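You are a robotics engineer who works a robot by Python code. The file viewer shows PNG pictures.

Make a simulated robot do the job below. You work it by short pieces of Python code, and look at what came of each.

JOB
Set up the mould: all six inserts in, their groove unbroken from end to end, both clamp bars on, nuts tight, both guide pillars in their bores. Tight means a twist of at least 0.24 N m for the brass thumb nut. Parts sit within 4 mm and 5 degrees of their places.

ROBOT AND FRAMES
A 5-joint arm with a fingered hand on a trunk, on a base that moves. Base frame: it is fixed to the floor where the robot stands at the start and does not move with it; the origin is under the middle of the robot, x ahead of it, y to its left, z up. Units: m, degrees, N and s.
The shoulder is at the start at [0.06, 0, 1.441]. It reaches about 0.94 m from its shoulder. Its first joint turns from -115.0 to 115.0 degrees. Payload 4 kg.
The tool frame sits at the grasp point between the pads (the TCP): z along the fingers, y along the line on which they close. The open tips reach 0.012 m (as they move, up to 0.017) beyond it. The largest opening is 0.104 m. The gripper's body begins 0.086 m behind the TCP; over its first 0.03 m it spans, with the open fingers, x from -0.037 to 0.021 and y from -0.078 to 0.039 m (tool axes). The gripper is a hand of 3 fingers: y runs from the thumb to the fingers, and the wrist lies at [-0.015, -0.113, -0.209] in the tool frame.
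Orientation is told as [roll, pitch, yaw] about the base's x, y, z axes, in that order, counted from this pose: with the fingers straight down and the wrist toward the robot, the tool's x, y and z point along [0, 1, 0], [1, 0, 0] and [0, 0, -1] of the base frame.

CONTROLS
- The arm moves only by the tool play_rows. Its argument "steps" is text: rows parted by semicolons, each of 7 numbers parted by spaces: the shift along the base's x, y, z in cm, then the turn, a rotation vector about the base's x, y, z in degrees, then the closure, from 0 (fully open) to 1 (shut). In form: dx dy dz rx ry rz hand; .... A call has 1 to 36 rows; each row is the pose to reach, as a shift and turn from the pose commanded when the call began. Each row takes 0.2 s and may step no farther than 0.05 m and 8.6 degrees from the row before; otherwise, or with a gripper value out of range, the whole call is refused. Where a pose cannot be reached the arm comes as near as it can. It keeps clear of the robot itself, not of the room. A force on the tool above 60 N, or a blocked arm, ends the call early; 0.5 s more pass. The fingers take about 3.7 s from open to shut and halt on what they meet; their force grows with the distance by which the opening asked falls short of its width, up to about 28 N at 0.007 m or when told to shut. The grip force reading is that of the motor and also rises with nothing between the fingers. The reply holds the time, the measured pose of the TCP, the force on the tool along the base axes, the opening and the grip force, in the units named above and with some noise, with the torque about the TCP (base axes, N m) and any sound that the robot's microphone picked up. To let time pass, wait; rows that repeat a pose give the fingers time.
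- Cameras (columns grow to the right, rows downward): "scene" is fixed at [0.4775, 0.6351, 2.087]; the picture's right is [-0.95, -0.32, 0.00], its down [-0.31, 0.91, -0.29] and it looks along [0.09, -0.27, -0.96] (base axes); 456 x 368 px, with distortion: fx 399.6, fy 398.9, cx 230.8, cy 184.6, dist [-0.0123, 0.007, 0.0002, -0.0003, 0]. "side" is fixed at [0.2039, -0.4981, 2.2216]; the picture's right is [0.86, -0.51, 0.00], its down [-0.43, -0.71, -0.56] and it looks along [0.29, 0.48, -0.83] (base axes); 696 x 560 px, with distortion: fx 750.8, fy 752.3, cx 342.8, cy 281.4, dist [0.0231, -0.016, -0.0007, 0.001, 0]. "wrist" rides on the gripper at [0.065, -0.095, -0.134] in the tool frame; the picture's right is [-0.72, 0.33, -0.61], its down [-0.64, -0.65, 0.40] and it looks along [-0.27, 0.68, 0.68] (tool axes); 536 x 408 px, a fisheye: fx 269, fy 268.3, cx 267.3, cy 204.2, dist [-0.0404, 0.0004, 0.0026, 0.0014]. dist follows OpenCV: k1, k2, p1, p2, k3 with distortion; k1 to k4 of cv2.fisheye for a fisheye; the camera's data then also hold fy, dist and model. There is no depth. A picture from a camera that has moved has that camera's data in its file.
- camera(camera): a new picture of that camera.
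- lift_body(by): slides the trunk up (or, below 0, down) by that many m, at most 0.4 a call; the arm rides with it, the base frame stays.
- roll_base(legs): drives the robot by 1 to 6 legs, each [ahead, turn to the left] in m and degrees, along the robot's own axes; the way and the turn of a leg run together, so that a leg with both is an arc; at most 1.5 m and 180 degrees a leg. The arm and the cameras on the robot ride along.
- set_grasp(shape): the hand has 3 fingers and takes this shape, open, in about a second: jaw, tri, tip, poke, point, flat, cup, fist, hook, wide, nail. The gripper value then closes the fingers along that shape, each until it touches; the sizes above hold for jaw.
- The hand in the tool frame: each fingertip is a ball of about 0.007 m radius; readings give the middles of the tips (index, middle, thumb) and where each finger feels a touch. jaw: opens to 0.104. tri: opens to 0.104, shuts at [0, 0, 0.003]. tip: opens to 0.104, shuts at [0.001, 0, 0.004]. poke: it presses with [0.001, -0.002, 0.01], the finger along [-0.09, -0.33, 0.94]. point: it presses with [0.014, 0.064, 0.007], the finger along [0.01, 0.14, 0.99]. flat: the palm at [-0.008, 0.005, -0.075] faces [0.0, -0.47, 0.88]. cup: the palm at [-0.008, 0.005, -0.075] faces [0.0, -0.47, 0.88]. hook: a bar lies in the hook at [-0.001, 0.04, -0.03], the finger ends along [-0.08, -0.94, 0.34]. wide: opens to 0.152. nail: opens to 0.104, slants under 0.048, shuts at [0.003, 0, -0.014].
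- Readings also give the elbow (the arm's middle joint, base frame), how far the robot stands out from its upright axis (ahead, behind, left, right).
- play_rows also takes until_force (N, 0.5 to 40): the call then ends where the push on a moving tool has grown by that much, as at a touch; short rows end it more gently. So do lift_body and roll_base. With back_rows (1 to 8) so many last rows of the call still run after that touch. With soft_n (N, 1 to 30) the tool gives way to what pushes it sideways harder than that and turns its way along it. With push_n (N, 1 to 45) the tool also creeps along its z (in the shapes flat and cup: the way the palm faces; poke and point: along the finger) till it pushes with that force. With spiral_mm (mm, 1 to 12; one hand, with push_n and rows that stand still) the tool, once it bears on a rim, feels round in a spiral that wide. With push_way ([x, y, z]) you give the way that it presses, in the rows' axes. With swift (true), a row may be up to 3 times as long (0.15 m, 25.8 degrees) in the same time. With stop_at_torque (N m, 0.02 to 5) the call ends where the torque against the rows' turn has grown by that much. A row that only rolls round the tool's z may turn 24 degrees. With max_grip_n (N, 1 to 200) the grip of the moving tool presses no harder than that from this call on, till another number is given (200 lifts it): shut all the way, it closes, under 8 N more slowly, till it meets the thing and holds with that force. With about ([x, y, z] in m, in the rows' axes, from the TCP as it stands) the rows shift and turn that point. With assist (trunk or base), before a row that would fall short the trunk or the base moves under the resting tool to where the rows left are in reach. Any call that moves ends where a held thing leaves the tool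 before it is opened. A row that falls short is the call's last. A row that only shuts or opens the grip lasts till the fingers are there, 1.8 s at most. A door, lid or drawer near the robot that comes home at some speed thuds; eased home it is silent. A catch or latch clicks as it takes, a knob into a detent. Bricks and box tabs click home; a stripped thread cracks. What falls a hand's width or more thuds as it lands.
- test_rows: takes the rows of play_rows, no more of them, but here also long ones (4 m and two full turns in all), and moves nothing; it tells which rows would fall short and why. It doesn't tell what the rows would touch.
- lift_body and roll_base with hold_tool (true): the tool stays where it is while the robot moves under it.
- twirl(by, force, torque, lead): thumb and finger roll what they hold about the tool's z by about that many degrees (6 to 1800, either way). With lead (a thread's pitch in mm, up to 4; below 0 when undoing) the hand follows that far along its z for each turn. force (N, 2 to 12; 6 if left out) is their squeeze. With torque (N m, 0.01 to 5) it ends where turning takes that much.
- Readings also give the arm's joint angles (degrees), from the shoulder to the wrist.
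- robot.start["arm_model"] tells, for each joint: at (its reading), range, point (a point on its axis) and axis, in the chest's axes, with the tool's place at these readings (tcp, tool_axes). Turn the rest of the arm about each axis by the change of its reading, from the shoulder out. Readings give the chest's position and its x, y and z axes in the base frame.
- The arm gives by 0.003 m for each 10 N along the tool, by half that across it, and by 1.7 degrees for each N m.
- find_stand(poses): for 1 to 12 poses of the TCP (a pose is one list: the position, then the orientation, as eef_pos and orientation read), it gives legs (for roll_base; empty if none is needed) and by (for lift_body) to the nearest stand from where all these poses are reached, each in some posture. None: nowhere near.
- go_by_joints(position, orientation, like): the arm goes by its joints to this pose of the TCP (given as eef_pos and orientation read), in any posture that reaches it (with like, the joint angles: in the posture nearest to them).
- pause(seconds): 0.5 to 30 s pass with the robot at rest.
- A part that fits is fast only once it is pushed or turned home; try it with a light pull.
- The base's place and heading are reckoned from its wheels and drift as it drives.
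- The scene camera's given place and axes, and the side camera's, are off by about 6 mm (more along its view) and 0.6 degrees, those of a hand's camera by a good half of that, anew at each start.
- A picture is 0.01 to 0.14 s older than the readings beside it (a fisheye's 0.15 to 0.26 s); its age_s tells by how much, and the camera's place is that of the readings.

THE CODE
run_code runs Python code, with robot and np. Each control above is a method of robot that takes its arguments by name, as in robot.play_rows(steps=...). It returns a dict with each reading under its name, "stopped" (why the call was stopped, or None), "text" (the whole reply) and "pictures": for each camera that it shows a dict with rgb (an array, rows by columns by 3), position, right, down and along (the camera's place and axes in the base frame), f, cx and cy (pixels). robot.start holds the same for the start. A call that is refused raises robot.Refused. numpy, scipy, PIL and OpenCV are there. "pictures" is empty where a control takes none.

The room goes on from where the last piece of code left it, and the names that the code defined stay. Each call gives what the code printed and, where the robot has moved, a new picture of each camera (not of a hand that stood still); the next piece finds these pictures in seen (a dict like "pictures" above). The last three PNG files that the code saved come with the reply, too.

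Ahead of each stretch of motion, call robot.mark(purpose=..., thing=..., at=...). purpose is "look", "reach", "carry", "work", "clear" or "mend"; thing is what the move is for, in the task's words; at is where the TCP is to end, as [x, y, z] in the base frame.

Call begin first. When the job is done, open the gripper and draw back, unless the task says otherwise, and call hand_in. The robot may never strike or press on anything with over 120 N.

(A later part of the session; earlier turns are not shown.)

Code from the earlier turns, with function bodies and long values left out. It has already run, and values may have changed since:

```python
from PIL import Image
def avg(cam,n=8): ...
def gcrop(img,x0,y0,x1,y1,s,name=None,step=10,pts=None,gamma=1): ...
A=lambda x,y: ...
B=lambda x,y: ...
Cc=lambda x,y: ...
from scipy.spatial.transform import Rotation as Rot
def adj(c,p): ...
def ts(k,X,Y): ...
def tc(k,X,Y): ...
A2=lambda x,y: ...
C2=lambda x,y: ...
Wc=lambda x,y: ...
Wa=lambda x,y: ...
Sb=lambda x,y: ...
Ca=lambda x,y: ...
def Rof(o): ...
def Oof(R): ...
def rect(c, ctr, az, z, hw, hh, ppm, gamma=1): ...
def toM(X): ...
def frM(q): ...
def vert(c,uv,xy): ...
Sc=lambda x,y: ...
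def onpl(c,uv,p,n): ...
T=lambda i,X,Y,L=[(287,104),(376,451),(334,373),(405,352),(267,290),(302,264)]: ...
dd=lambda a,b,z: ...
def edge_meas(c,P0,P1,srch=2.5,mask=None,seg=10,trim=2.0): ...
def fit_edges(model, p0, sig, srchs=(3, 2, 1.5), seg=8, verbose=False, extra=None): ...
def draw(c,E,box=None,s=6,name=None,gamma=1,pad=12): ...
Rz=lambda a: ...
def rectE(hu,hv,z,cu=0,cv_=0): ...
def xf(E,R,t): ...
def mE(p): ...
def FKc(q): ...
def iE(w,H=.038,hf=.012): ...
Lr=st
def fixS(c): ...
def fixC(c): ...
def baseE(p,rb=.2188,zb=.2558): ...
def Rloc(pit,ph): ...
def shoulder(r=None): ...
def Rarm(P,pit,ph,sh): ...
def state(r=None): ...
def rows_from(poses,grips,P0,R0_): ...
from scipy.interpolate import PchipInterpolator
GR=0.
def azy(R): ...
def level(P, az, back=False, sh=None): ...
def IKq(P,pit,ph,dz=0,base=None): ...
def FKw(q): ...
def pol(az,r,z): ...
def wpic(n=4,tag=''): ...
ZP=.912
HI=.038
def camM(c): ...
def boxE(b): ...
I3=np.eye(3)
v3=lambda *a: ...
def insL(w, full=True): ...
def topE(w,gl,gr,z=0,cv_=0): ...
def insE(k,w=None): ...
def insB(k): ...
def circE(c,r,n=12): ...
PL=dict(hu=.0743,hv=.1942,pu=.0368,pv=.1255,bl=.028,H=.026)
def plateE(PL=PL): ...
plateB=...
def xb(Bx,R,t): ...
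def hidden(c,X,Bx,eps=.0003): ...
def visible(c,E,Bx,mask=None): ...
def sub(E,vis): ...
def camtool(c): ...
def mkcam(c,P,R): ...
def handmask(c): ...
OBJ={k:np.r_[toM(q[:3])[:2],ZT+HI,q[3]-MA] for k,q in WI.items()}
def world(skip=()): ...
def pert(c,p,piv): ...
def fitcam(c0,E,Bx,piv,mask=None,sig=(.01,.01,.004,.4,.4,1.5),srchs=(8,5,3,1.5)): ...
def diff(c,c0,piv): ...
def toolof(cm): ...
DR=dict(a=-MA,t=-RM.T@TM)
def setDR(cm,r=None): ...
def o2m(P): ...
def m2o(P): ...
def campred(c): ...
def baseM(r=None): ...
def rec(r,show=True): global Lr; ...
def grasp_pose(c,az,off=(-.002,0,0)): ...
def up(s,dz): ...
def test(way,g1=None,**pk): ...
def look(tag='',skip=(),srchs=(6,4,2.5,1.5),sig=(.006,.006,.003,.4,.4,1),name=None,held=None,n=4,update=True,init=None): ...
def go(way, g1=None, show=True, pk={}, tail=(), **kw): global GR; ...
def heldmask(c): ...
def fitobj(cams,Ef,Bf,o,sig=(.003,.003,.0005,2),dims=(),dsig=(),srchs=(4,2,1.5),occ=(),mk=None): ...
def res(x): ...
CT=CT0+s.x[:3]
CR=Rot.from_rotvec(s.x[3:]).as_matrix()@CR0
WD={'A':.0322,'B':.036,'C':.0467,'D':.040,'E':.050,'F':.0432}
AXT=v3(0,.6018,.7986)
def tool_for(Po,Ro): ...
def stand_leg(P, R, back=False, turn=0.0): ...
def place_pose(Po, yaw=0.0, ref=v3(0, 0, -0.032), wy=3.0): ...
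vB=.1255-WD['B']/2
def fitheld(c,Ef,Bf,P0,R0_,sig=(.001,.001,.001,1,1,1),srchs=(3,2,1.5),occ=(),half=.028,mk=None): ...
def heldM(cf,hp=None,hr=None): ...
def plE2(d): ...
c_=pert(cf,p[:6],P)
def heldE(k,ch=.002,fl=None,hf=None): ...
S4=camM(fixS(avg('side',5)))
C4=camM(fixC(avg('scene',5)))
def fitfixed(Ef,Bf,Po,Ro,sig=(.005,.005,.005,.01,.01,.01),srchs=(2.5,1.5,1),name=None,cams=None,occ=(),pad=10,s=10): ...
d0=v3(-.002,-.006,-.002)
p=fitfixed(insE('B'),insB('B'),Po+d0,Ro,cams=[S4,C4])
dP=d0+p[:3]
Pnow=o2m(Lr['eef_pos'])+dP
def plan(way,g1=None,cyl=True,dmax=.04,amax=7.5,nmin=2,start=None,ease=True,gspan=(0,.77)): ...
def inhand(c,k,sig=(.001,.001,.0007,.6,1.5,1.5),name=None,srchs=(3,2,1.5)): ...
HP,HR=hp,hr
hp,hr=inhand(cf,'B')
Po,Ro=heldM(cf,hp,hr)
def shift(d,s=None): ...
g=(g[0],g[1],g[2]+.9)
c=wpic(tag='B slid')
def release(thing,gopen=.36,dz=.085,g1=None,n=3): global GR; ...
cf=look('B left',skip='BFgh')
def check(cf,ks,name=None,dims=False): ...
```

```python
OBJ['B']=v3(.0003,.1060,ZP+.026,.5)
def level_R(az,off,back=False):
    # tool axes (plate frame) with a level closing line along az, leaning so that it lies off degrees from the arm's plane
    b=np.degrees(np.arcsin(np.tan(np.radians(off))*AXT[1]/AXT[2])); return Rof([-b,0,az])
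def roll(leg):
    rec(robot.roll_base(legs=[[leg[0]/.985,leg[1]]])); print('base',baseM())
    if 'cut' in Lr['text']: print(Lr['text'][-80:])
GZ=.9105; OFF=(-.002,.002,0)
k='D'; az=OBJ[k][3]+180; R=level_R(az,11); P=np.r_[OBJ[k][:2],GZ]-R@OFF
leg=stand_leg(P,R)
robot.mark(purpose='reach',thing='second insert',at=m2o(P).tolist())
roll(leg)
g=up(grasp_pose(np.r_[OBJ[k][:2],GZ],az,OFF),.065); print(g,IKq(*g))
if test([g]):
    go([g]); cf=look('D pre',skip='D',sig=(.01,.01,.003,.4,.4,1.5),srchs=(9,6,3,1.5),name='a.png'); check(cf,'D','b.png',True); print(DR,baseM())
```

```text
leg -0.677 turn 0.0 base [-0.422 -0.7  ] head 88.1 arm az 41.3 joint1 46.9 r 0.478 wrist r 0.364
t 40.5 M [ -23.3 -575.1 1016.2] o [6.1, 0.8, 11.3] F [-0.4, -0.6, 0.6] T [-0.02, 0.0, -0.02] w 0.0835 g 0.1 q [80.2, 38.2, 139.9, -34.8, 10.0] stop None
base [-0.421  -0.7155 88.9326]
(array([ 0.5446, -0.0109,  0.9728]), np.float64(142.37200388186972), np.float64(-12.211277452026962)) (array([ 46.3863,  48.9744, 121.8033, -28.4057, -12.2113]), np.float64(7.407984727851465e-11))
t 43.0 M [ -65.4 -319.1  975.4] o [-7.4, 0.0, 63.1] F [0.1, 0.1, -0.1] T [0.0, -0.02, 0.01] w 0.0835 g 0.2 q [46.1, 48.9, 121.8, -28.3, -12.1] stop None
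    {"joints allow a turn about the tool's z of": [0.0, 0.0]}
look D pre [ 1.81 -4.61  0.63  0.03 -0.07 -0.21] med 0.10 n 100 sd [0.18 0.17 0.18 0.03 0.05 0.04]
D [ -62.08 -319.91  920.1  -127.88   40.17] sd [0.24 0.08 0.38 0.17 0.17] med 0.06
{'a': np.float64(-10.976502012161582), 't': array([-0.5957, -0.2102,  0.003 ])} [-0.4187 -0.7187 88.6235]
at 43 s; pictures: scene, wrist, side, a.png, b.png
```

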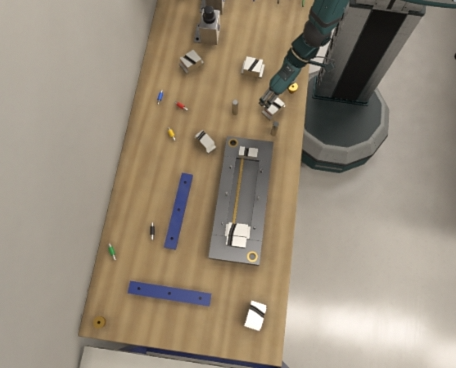

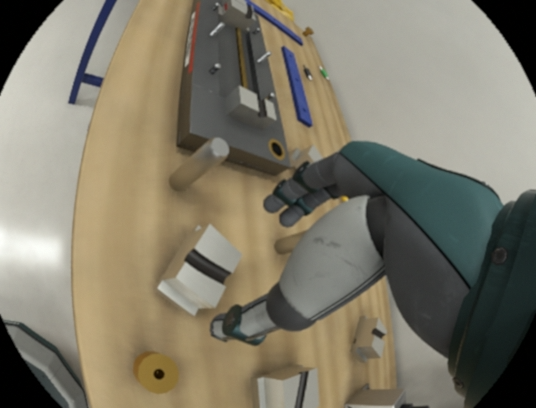

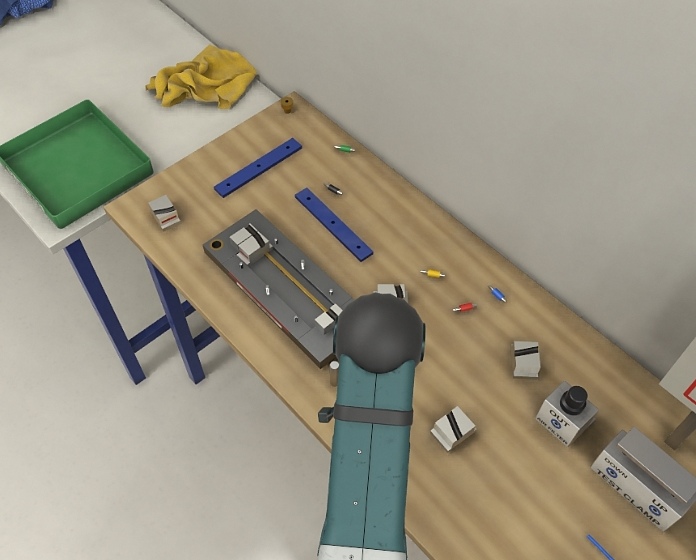

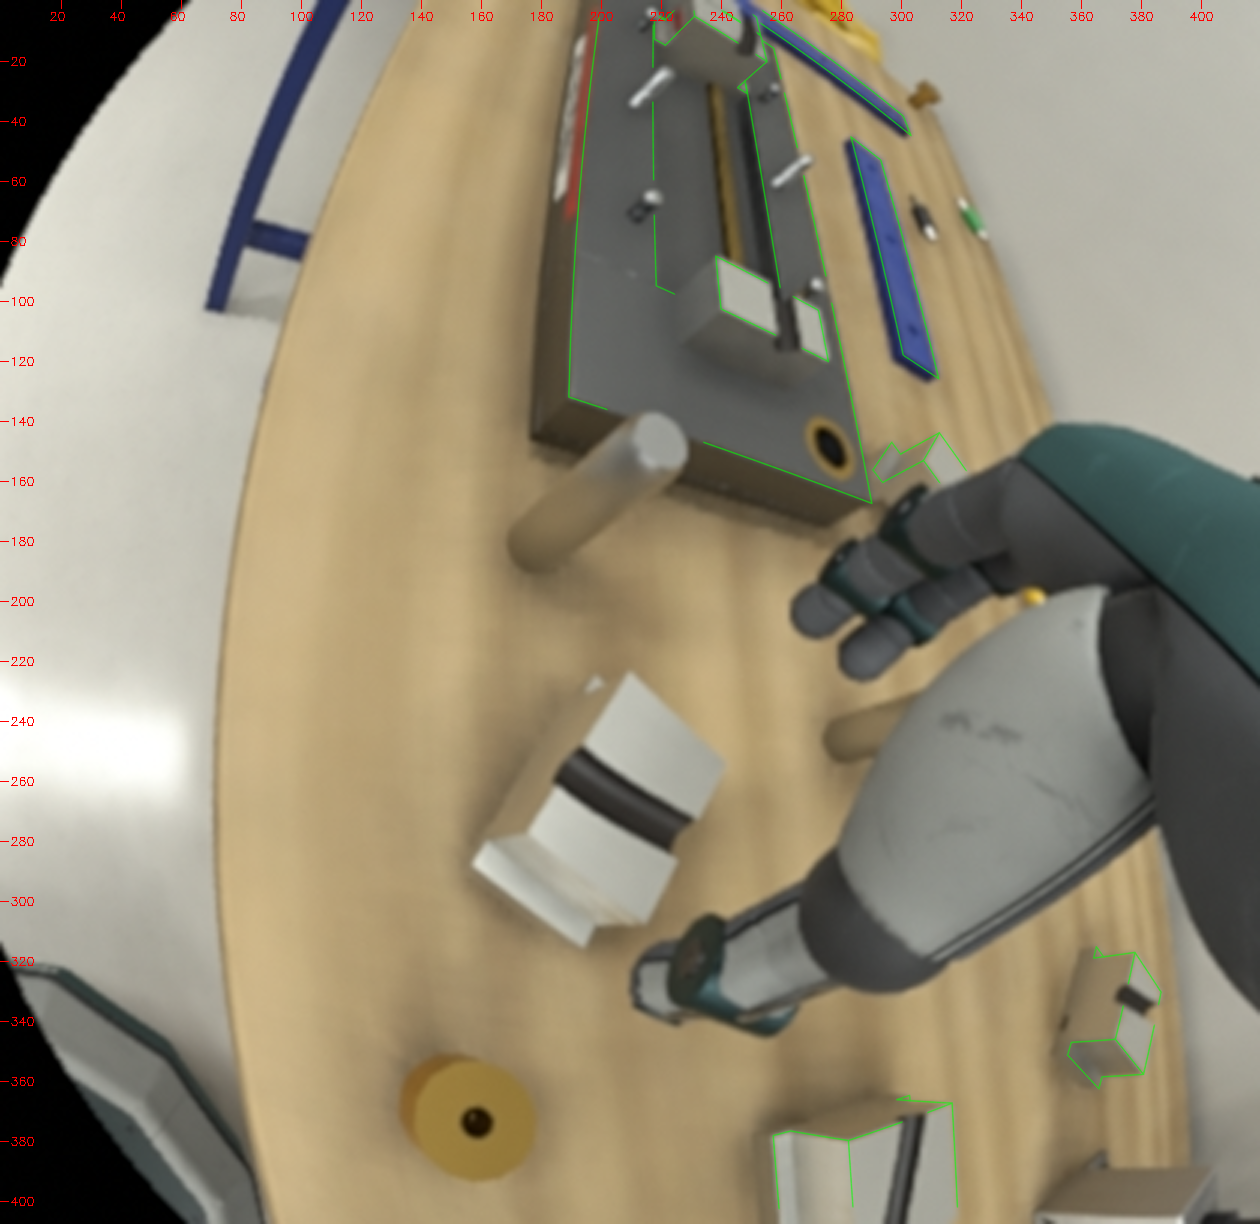

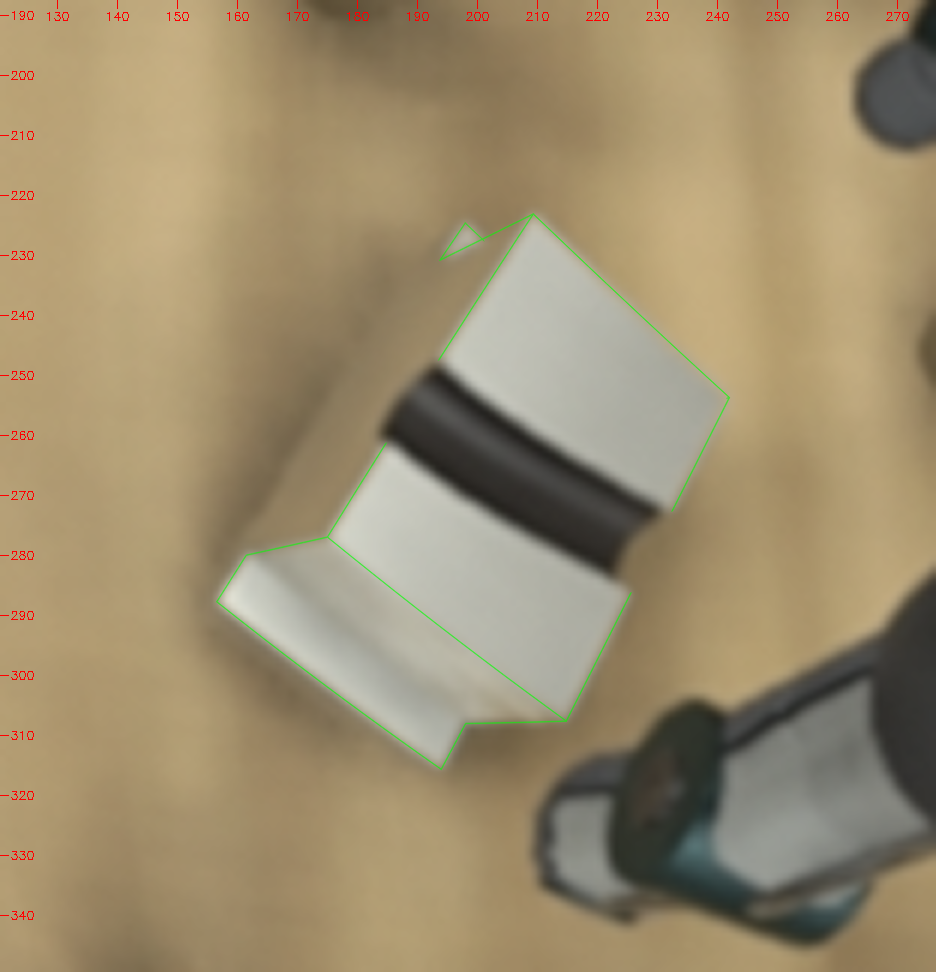

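```python
def roll(leg):
    rec(robot.roll_base(legs=[leg])); print('base',baseM())
    if 'cut' in Lr['text']: print(Lr['text'][-80:])
def grip_insert(k,az,off=OFF):
    global HP,HR,GR
    g=grasp_pose(np.r_[OBJ[k][:2],GZ],az,off); print('grasp',g[1:])
    robot.mark(purpose='reach',thing=NAME[k],at=g[0].tolist())
    go([up(g,.03),g],.27,pk=dict(dmax=.018,ease=False,gspan=(.6,1)))
    assert Lr['stopped'] is None and np.linalg.norm(Lr['force'])<4 and not Lr.get('touch')
    rec(robot.play_rows(steps='0 0 0 0 0 0 1;0 0 0 0 0 0 1')); GR=1.
    cg=look(k+' closed',skip=k)
    p,Ev,inf=fitobj([cg],lambda:insE(k),insB(k),OBJ[k],sig=(.003,.003,.0005,3),mk=heldmask); print(p,inf['med'])
    P,R=toolof(cg); HP,HR=R.T@(p[:3]-P),R.T@Rz(p[3]); print(HP,'touch in part',((np.array(Lr['touch'])-HP)@HR*1000).round(1).tolist())
    draw(cg,Ev,box=(170,180,320,340),s=6,name='a.png'); OBJ.pop(k); return cg
NAME={'B':'first insert','D':'second insert','E':'third insert','C':'fourth insert','A':'fifth insert','F':'sixth insert'}
cg=grip_insert('D',OBJ['D'][3]+180)
vD=-PL['pv']+WD['D']/2
assert .044<Lr['gripper_width']<.05
robot.mark(purpose='carry',thing=NAME['D'],at=m2o(tool_for(v3(0,vD,ZP+.026),I3)[0]).tolist())
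go([up(state(),.115)],pk=dict(dmax=.03,ease=False))
leg=stand_leg(*tool_for(v3(0,vD+.002,ZP+.026),I3))
s0=state(); e=(pol(-10,.42,.99),217.5,167.)
mid=((s0[0]+e[0])/2*[1,1,0]+[0,0,1.03],180,78)
s,poses,_=plan([mid,e]); print(len(poses),IKq(*mid),IKq(*e),IKq(*up(e,-.06))); test([mid,e]); test([mid,e,up(e,-.06)],amax=8.3)
```

```text
grasp (np.float64(142.44413019037728), np.float64(-11.499442745496225))
t 44.5 M [ -64.1 -319.2  910.7] o [-7.2, 0.0, 63.2] F [0.8, 0.4, -1.0] T [0.0, -0.03, 0.03] w 0.0755 g 0.1 q [45.9, 60.0, 115.7, -33.3, -11.9] stop None
    {"joints allow a turn about the tool's z of": [0.0, 0.0]}
t 46.3 M [ -64.2 -319.2  910.6] o [-7.2, 0.0, 63.2] F [0.2, 0.7, 0.4] T [-0.05, 0.01, 0.01] w 0.0449 g 27.9 q [45.9, 60.0, 115.7, -33.3, -11.9] stop None
    {'mean force': [0.01, 0.22, 0.21], 'touch': [[0.007, 0.0284, 0.0037], [-0.0113, 0.0282, 0.0038], [-0.0007, -0.029, 0.0036]], "joints allow a turn about the tool's z of": [0.0, 0.0]}
look D closed [ 0.19 -1.36  0.86  0.05 -0.05 -0.11] med 0.10 n 72 sd [0.19 0.21 0.14 0.04 0.06 0.06]
[  -0.0634   -0.321     0.9204 -128.4183] 0.10225626414968447
[-0.0019  0.0001 -0.0088] touch in part [[-28.3, -7.5, -13.5], [-28.3, 10.7, -11.3], [29.0, 0.7, -12.5]]
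t 47.7 M [ -64.7 -320.1 1026. ] o [-7.2, 0.0, 63.2] F [0.0, 0.2, -2.4] T [0.02, -0.07, -0.02] w 0.045 g 27.8 q [45.9, 40.7, 124.5, -22.7, -11.9] stop None
    {'touch': [[0.0069, 0.0283, 0.0046], [-0.0111, 0.0289, 0.004], [0.0001, -0.0288, 0.003]], "joints allow a turn about the tool's z of": [0.0, 0.0]}
leg 0.626 turn 0.0 base [-0.403 -0.094] head 88.5 arm az -8.9 joint1 97.4 r 0.408 wrist r 0.521
36 (array([ 74.7242,  36.7484, 122.0508,  21.2008,  78.    ]), np.float64(3.169345374568638e-10)) (array([ 97.6938,  58.6482,  88.5323,  70.3195, 167.    ]), np.float64(1.4904795545799074e-14)) (array([ 97.6938,  67.0243,  83.7317,  66.744 , 167.    ]), np.float64(5.70498201964393e-13))
would fall short: row 25, 26, 27, 28, 29, 30, 31, 32, 33, 34, 35, 36 (row 25: the arm can't take that pose from this posture; short by 0.015 m and 351.0 degrees; another posture of the arm reaches the last pose; with assist the robot looks for a place from which the rows are in reach)
fingertips at the last pose, as now bent (base frame): [[0.651, -0.414, 0.985], [0.647, -0.396, 0.988], [0.713, -0.393, 0.987]]
would fall short: row 23, 24, 25, 26, 27, 28, 29, 30, 31, 32, 33, 34, 35 (row 23: the arm can't take that pose from this posture; short by 0.017 m and 348.0 degrees; another posture of the arm reaches the last pose; with assist the robot looks for a place from which the rows are in reach)
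fingertips at the last pose, as now bent (base frame): [[0.651, -0.414, 0.925], [0.647, -0.396, 0.928], [0.713, -0.393, 0.927]]
at 48 s; pictures: scene, wrist, side, a.png
```

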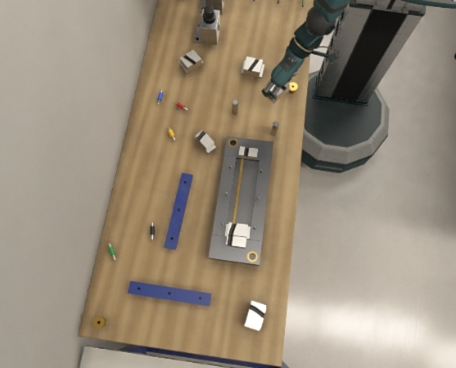

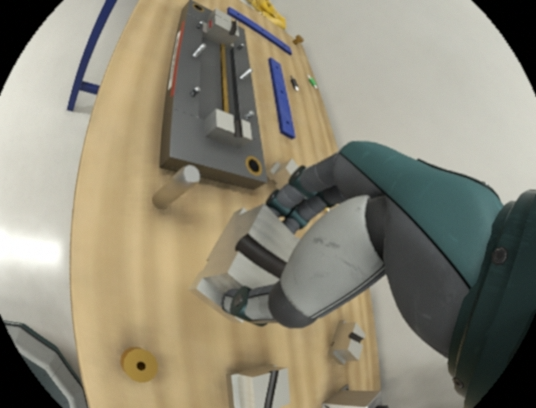

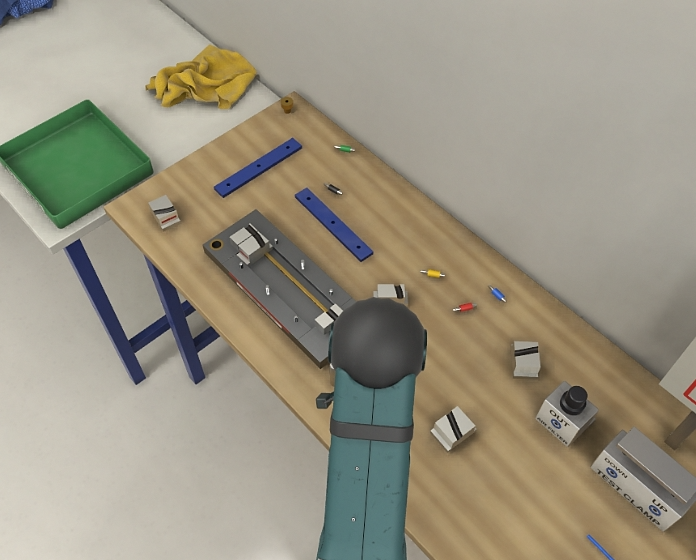

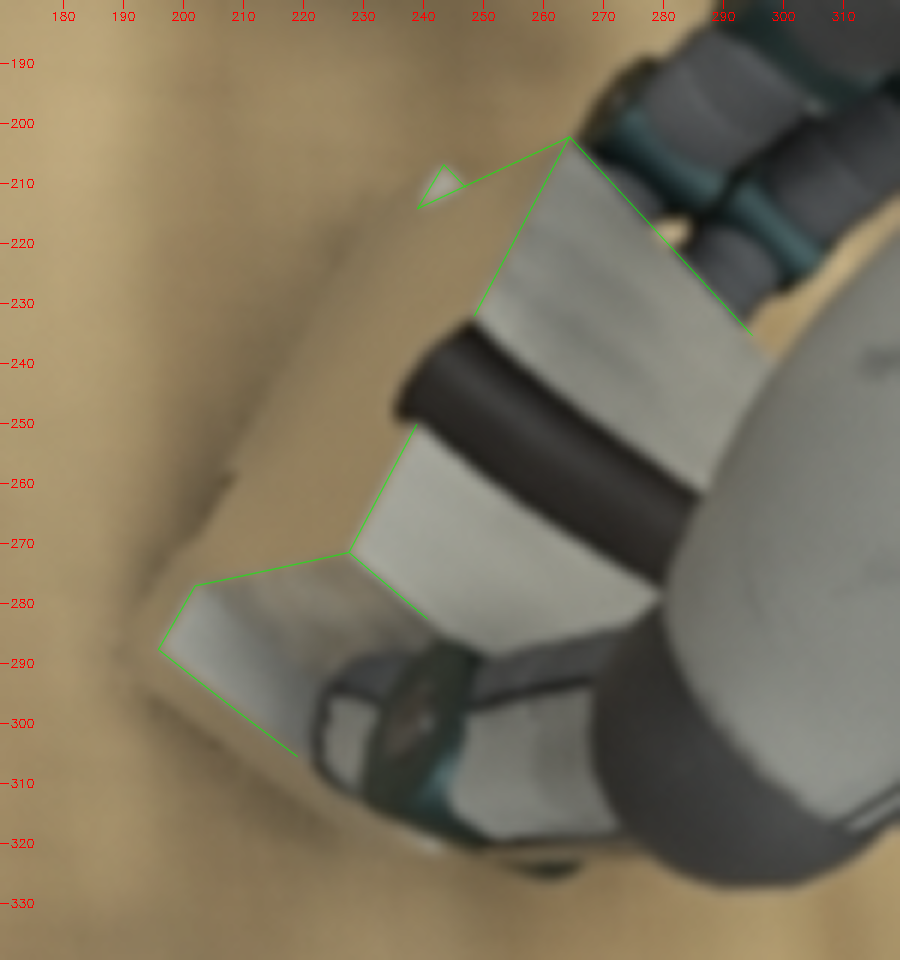

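```python
def unwrap(Rs,R0_):
    out=[];prev=np.zeros(3)
    for R in Rs:
        v=Rot.from_matrix(R@R0_.T).as_rotvec(degrees=True); n=np.linalg.norm(v)
        if n>1:
            v2=v*(n-360)/n
            if np.linalg.norm(v2-prev)<np.linalg.norm(v-prev): v=v2
        out.append(v);prev=v
    return np.array(out)
def rows_from(poses,grips,P0,R0_):
    rv=unwrap([R for P,R in poses],R0_); rows_from.step=np.linalg.norm(np.diff(np.r_[np.zeros((1,3)),rv],axis=0),axis=1).max()
    return ';'.join('%.3f %.3f %.3f %.3f %.3f %.3f %.3f'%(*((P-P0)*100),*v,g) for (P,R),v,g in zip(poses,rv,grips))
import inspect
def plan(way,g1=None,cyl=True,dmax=.04,amax=8.,nmin=2,start=None,ease=True,gspan=(0,.77)):
    sh=shoulder(); s0=start or state(); W=[s0]+list(way); h=np.radians(Lr['robot x, y, heading'][2])
    def enc(P,pit,ph):
        d=np.array(P[:2])-sh
        return [np.linalg.norm(d),(np.arctan2(d[1],d[0])-h+np.pi)%(2*np.pi)-np.pi,P[2],pit,ph] if cyl else [*P,pit,ph]
    def dec(x):
        P=np.r_[sh+x[0]*np.array([np.cos(x[1]+h),np.sin(x[1]+h)]),x[2]] if cyl else np.array(x[:3]); return P,Rarm(P,x[3],x[4],sh)
    Y=np.array([enc(*w) for w in W])
    cost=lambda a,b:max(np.linalg.norm(a[0]-b[0])/dmax,np.degrees(Rot.from_matrix(a[1]@b[1].T).magnitude())/amax)
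    k=np.r_[0,np.cumsum([cost(dec(Y[i]),dec(Y[i+1]))+1e-3 for i in range(len(Y)-1)])]
    f=PchipInterpolator(k,Y); tt=np.linspace(0,k[-1],120); D=[dec(f(t)) for t in tt]
    dv=np.linalg.norm(np.diff(unwrap([R for P,R in D],D[0][1]),axis=0),axis=1)/amax
    c=np.r_[0,np.cumsum([max(cost(D[i],D[i+1]),dv[i])+1e-9 for i in range(119)])]
    tl=[.1,.012,.002] if ease else []
    n=min(36-len(tl),max(nmin,int(np.ceil(c[-1]+.9)))); w=np.ones(n); w[0]=w[-1]=.5; w=np.r_[w,tl]
    ss=np.cumsum(w)/w.sum(); poses=[dec(f(np.interp(s*c[-1],c,tt))) for s in ss]
    g1=GR if g1 is None else g1
    return rows_from(poses,GR+(g1-GR)*np.clip((ss-gspan[0])/(gspan[1]-gspan[0]),0,1),*D[0]),poses,g1
ok=test([mid,e]); print(ok,rows_from.step)
if ok and rows_from.step<8.55:
    roll([leg[0]+.003,0])
    g=place_pose(v3(0,vD+.012,.955+HI)); print(g,place_pose.err)
    s0=state(); mid=((s0[0]+g[0])/2*[1,1,0]+[0,0,1.03],180,(s0[2]+g[2])/2)
    if test([mid,g]):
        go([mid,g]); cf=look('D preplace',skip='gh',held=xb(insB('D'),HR,HP),sig=(.01,.01,.003,.4,.4,1.5),srchs=(9,6,3,1.5),name='a.png'); hp,hr=inhand(cf,'D',name='b.png'); heldM(cf); Po,Ro=heldM(cf,hp,hr); print(DR,baseM())
```

```text
True 7.965667088854603
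t 51.2 M [ -43.8  286.9 1025.6] o [-7.0, 0.1, 63.4] F [0.2, -0.1, -2.4] T [0.01, -0.01, -0.01] w 0.0445 g 27.5 q [45.8, 40.8, 124.4, -22.7, -11.8] stop None
    {'touch': [[0.0071, 0.028, 0.004], [-0.0095, 0.0278, 0.0043], [0.0004, -0.0281, 0.0028]]}
base [-0.3979 -0.1065 88.7156]
(array([0.5618, 0.2295, 0.9802]), np.float64(217.53475438302752), np.float64(172.4698435116458)) [-2.626   0.1926  0.2549]
t 58.9 M [ -0.3 -93.5 984.1] o [-4.7, -0.6, -167.6] F [0.4, -0.2, -2.2] T [-0.03, -0.02, 0.05] w 0.0443 g 27.7 q [93.4, 58.1, 92.4, 67.2, 172.4] stop None
    {'touch': [[0.007, 0.0277, 0.0047], [-0.0104, 0.0282, 0.0037], [0.0005, -0.0285, 0.0031]], "joints allow a turn about the tool's z of": [0.0, 0.0]}
look D preplace [-5.74 -0.07 -1.67  0.09 -0.28 -0.12] med 0.22 n 115 sd [0.11 0.09 0.14 0.04 0.09 0.03]
inhand [ 0.24 -0.08  0.25 -0.02  0.06 -0.59] sd [0.15 0.26 0.38 0.28 0.26 0.15] med 0.08 n 24 [0.5]
in plate: top [ -6.06 -92.42 991.33] foot [ -6.2  -94.03 953.37] rot [-2.43  0.22  0.67]
in plate: top [ -5.98 -92.63 991.06] foot [ -6.08 -94.29 953.1 ] rot [-2.49  0.18  1.26]
{'a': np.float64(-11.20283230677878), 't': array([-0.6013, -0.2094,  0.0022])} [-0.4036 -0.1059 88.5972]
at 59 s; pictures: scene, wrist, side, a.png, b.png
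```

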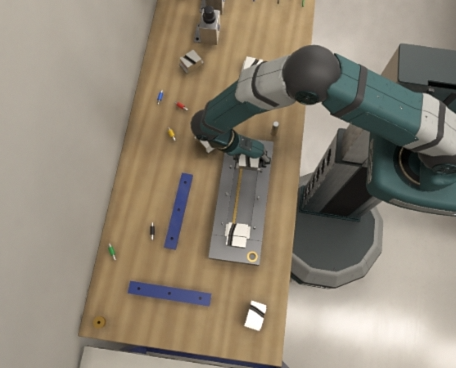

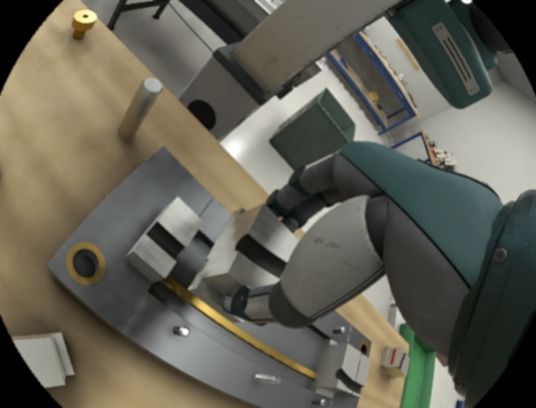

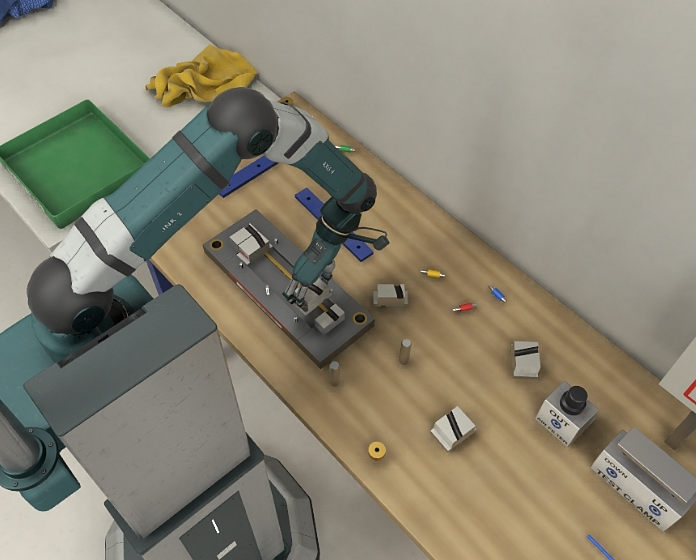

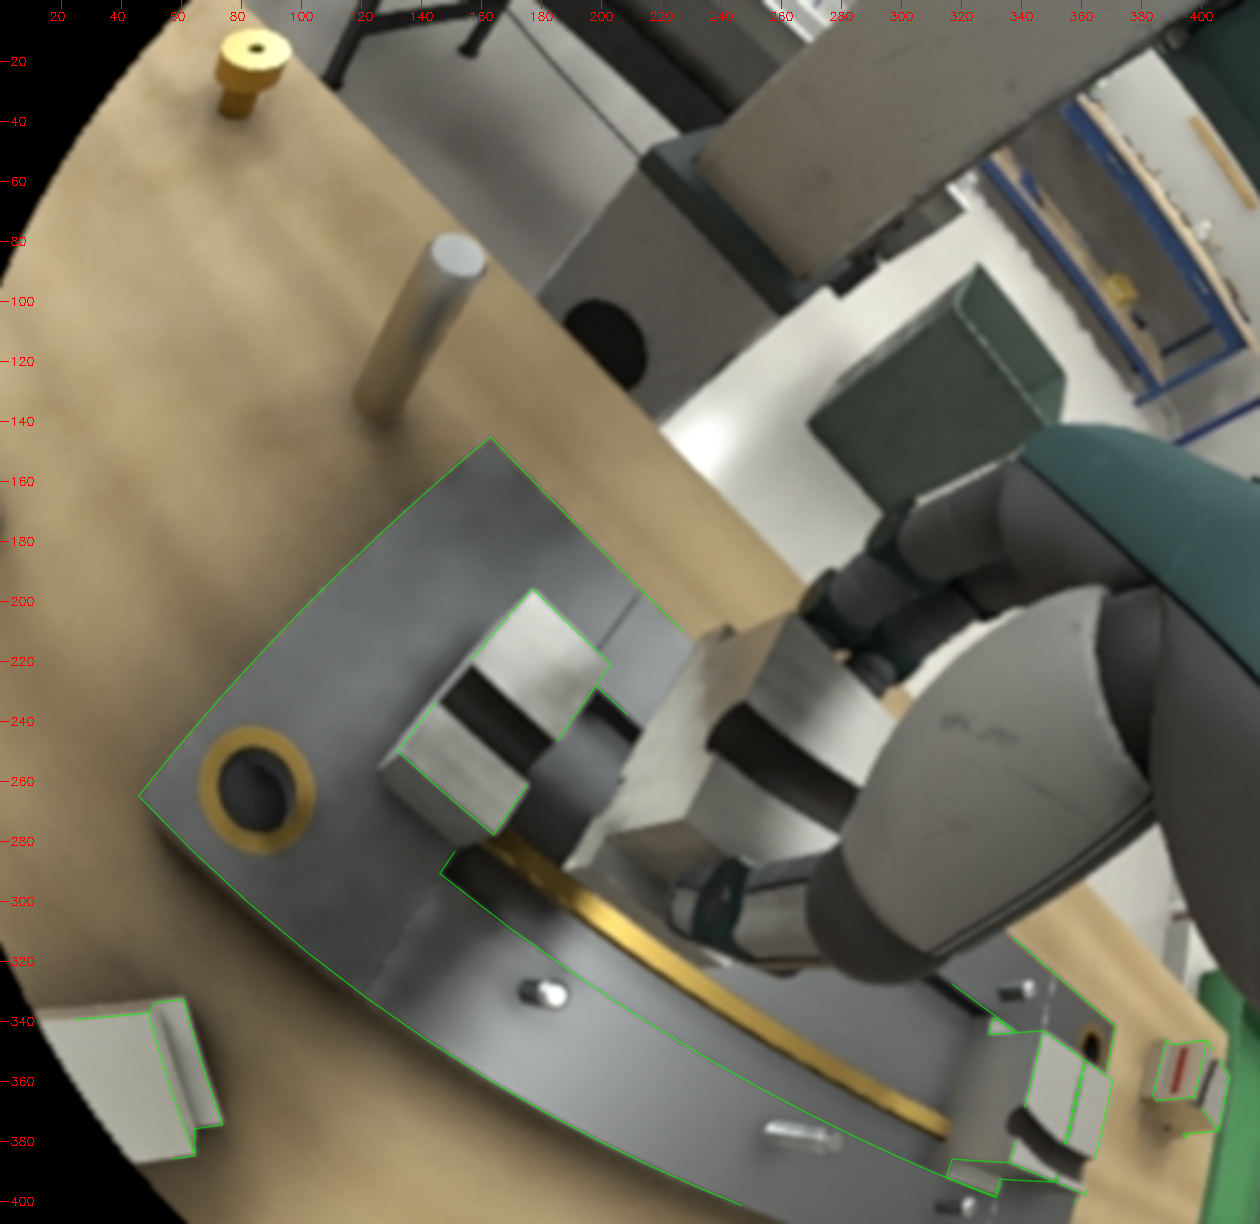

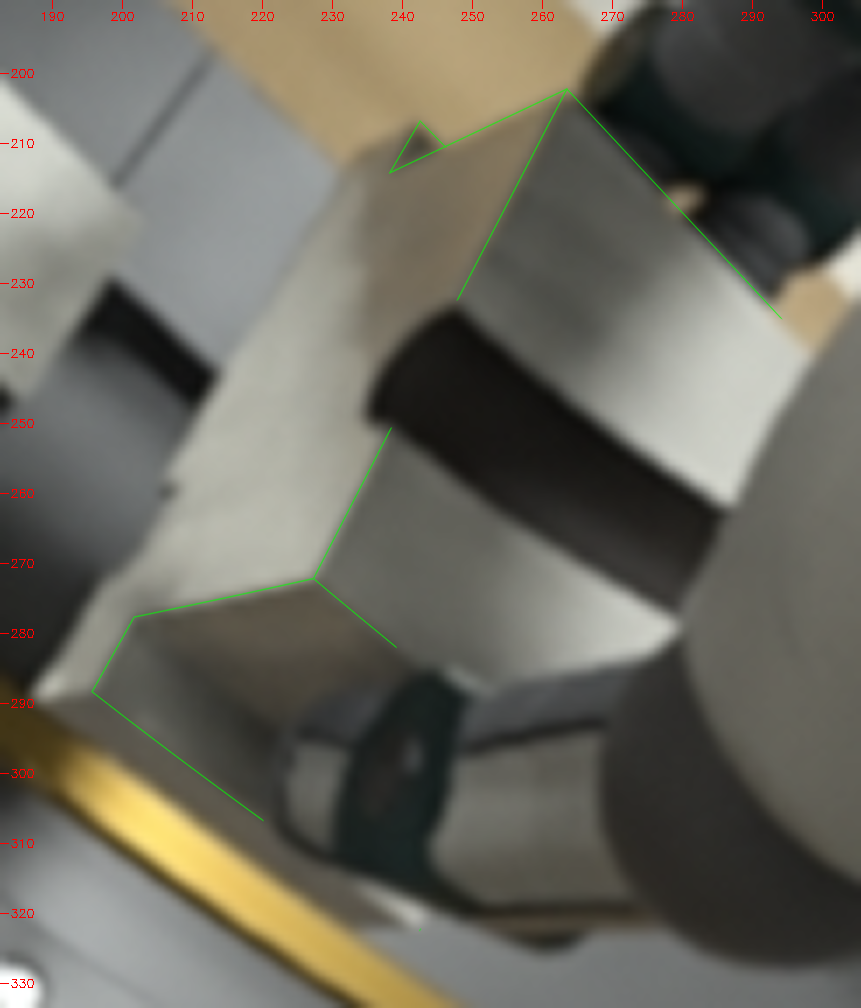

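```python
HP,HR=hp,hr
def lim(g): return (g[0],g[1],float(np.clip(g[2],-172.3,172.3)))
def low(k,v,via=.024):
    global HP,HR
    g=lim(place_pose(v3(0,v,.9165+HI))); print(g[1:],place_pose.err)
    go([up(g,via),g],pk=dict(dmax=.012),until_force=5)
    cf=look(k+' low',skip='gh'+''.join(j for j,o in OBJ.items() if o[2]<.93),held=xb(insB(k),HR,HP),name='a.png',srchs=(4,3,2,1.3)); HP,HR=inhand(cf,k,name='b.png'); Po,Ro=heldM(cf)
    return Po+Ro@v3(0,0,-HI),Rot.from_matrix(Ro).as_rotvec(degrees=True),Po,Ro
ft,rv,Po,Ro=low('D',vD+.0045)
fitfixed(insE('D'),insB('D'),Po,Ro,name='c.png')
```

```text
(np.float64(217.62489367990173), 171.86297974784247) [-2.3077  0.2188  0.2247]
t 61.4 M [  -1.1 -101.   946. ] o [-4.6, -0.1, -168.4] F [0.0, -1.3, -2.0] T [-0.01, -0.03, -0.02] w 0.0443 g 27.6 q [94.3, 63.7, 88.2, 65.4, 172.4] stop None
    {'touch': [[0.0075, 0.0275, 0.0045], [-0.01, 0.0276, 0.0043], [-0.0003, -0.0282, 0.0026]], "joints allow a turn about the tool's z of": [0.0, 0.0]}
look D low [ 1.59  0.29 -0.07  0.25  0.12 -0.19] med 0.14 n 104 sd [0.05 0.05 0.1  0.04 0.07 0.03]
inhand [ 0.03  0.04  0.09 -0.12  0.18  0.16] sd [0.14 0.27 0.37 0.29 0.33 0.21] med 0.04 n 20 [0.7]
in plate: top [  0.53 -99.78 954.5 ] foot [   0.37 -101.5   916.54] rot [-2.6   0.24  0.12]
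fixed cams [ 0.87  0.4  -0.8  -0.   -0.    0.  ] sd [0.33 0.39 0.8  0.01 0.01 0.01] med 0.16
at 61 s; pictures: scene, wrist, side, a.png, b.png, c.png
```

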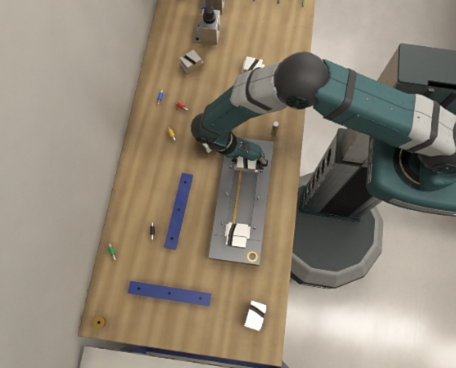

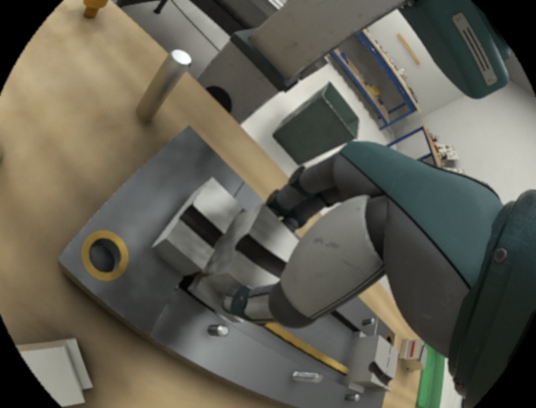

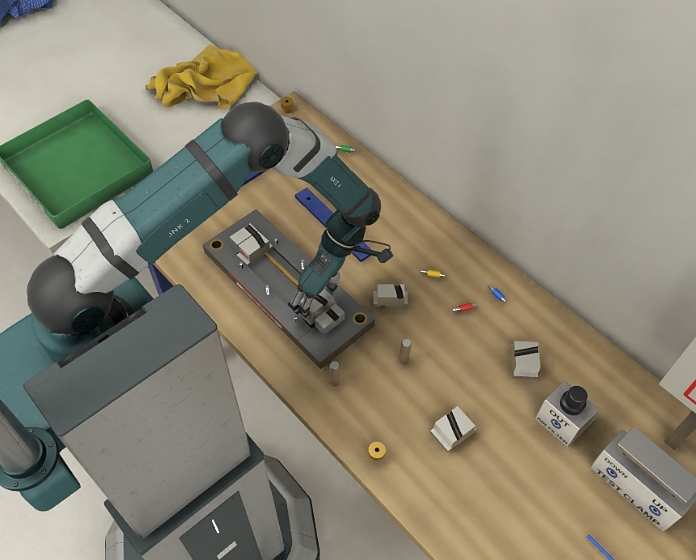

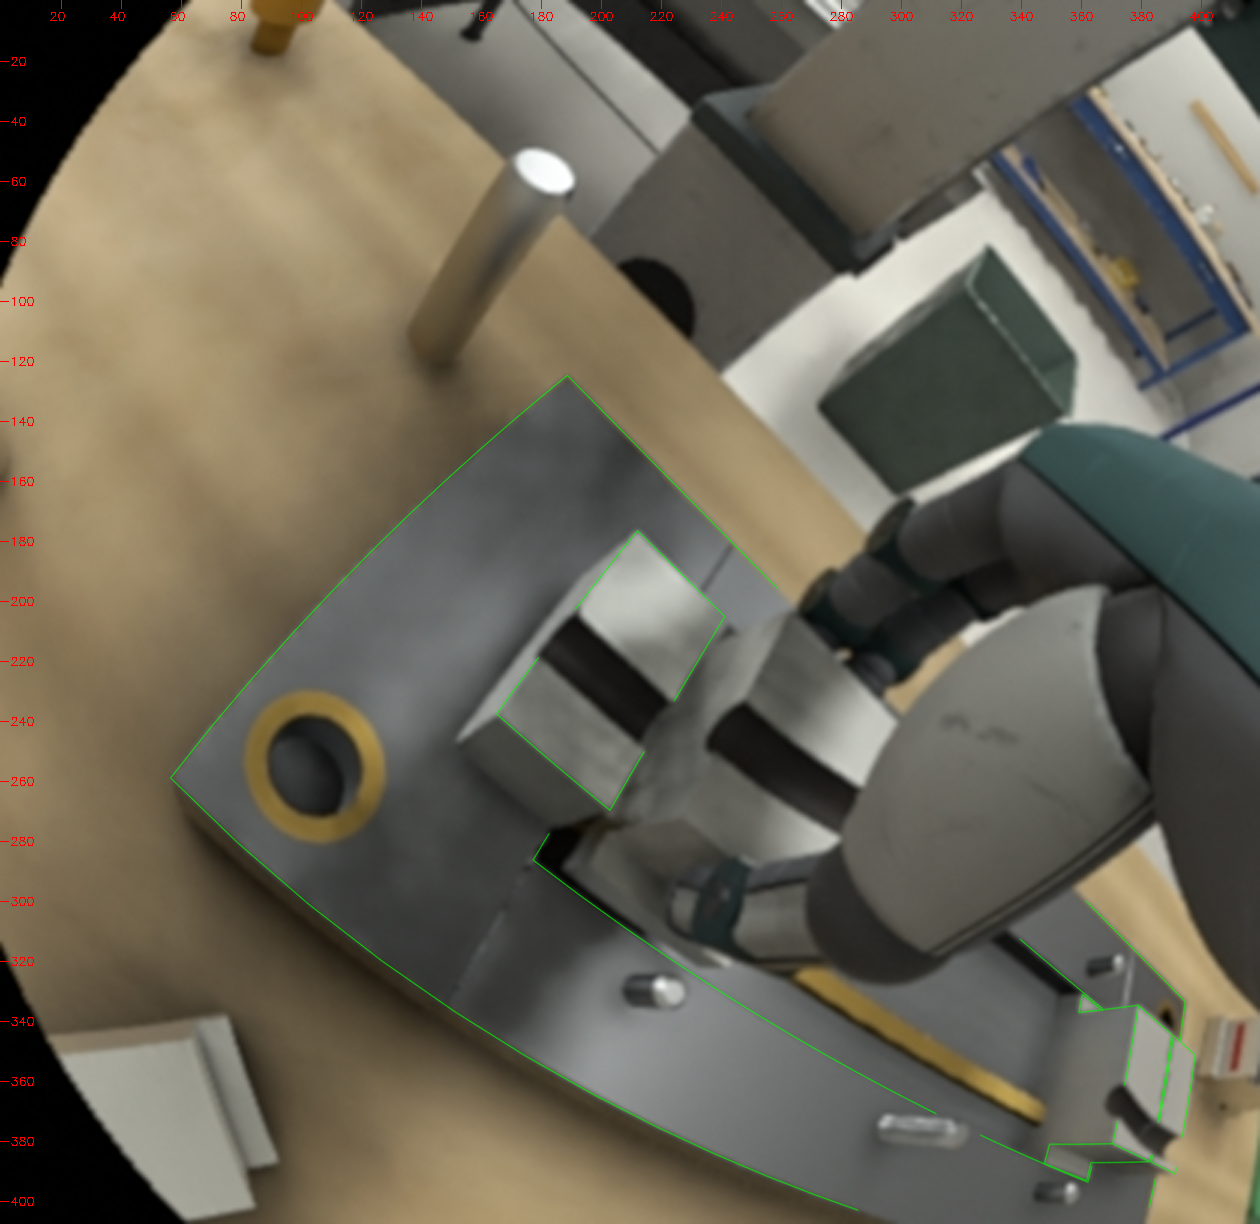

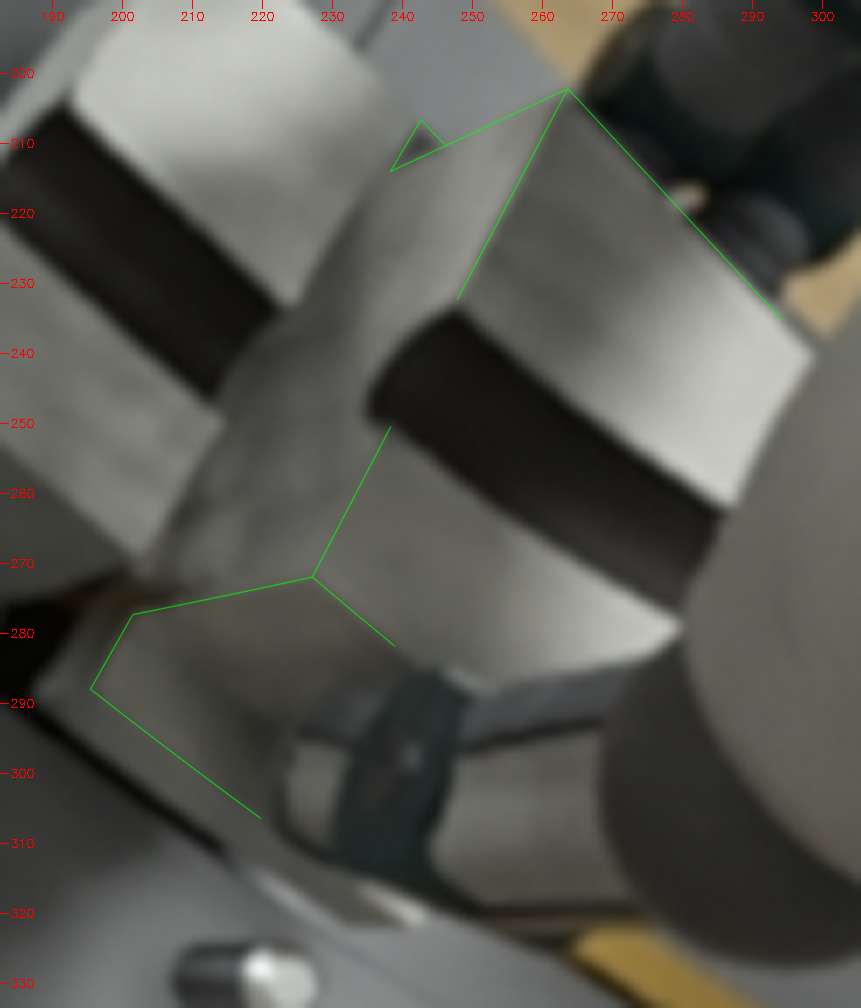

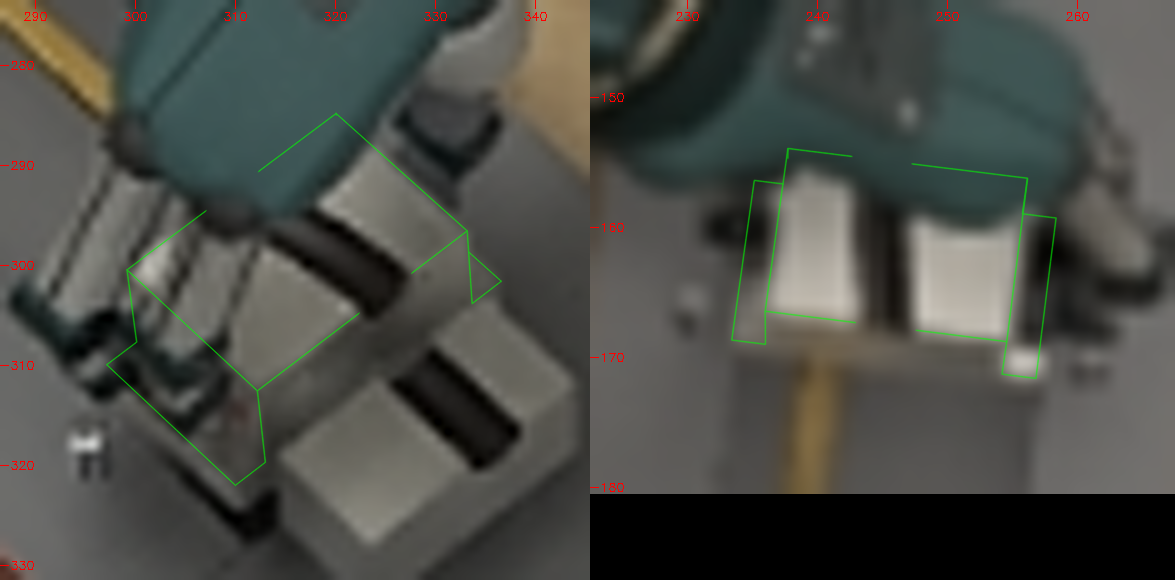

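```python
def seat(k,v0,v1,zf=.9012,f=6,u=0.):
    g0=lim(place_pose(v3(u,v0,.9125+HI))); g1=lim(place_pose(v3(u,v0,.907+HI))); g2=lim(place_pose(v3(u,v1,zf+HI)))
    go([g0,g1,g2],pk=dict(dmax=.0025),until_force=f)
    cf=look(k+' down',skip='gh'+''.join(j for j,o in OBJ.items() if o[2]<.93),held=xb(insB(k),HR,HP),srchs=(4,3,2,1.3)); hp,hr=inhand(cf,k); Po,Ro=heldM(cf,hp,hr)
    gcrop(cf['rgb'],160,170,330,340,6,'a.png'); return Po
Po=seat('D',vD+.004,vD+.0002)
```

```text
t 64.1 M [   1.3 -103.8  929.5] o [-5.0, -0.1, -168.4] F [0.2, -0.4, -3.2] T [-0.01, -0.02, -0.02] w 0.0443 g 28.1 q [94.8, 66.0, 86.7, 64.7, 171.6] stop None
    {'mean force': [0.18, -0.04, -2.66], 'touch': [[0.0065, 0.0279, 0.0038], [-0.0097, 0.0286, 0.0044], [0.0007, -0.0282, 0.0036]], "joints allow a turn about the tool's z of": [0.0, 0.0]}
look D down [-1.26 -0.48  0.94  0.36  0.28 -0.02] med 0.15 n 96 sd [0.05 0.04 0.09 0.04 0.07 0.03]
inhand [ 0.08 -0.01  0.03 -0.06 -0.34  0.24] sd [0.13 0.15 0.25 0.24 0.38 0.24] med 0.05 n 23 [0.]
in plate: top [   0.11 -103.53  938.91] foot [  -0.21 -104.69  900.93] rot [-1.75  0.48 -0.13]
at 64 s; pictures: scene, wrist, side, a.png
```

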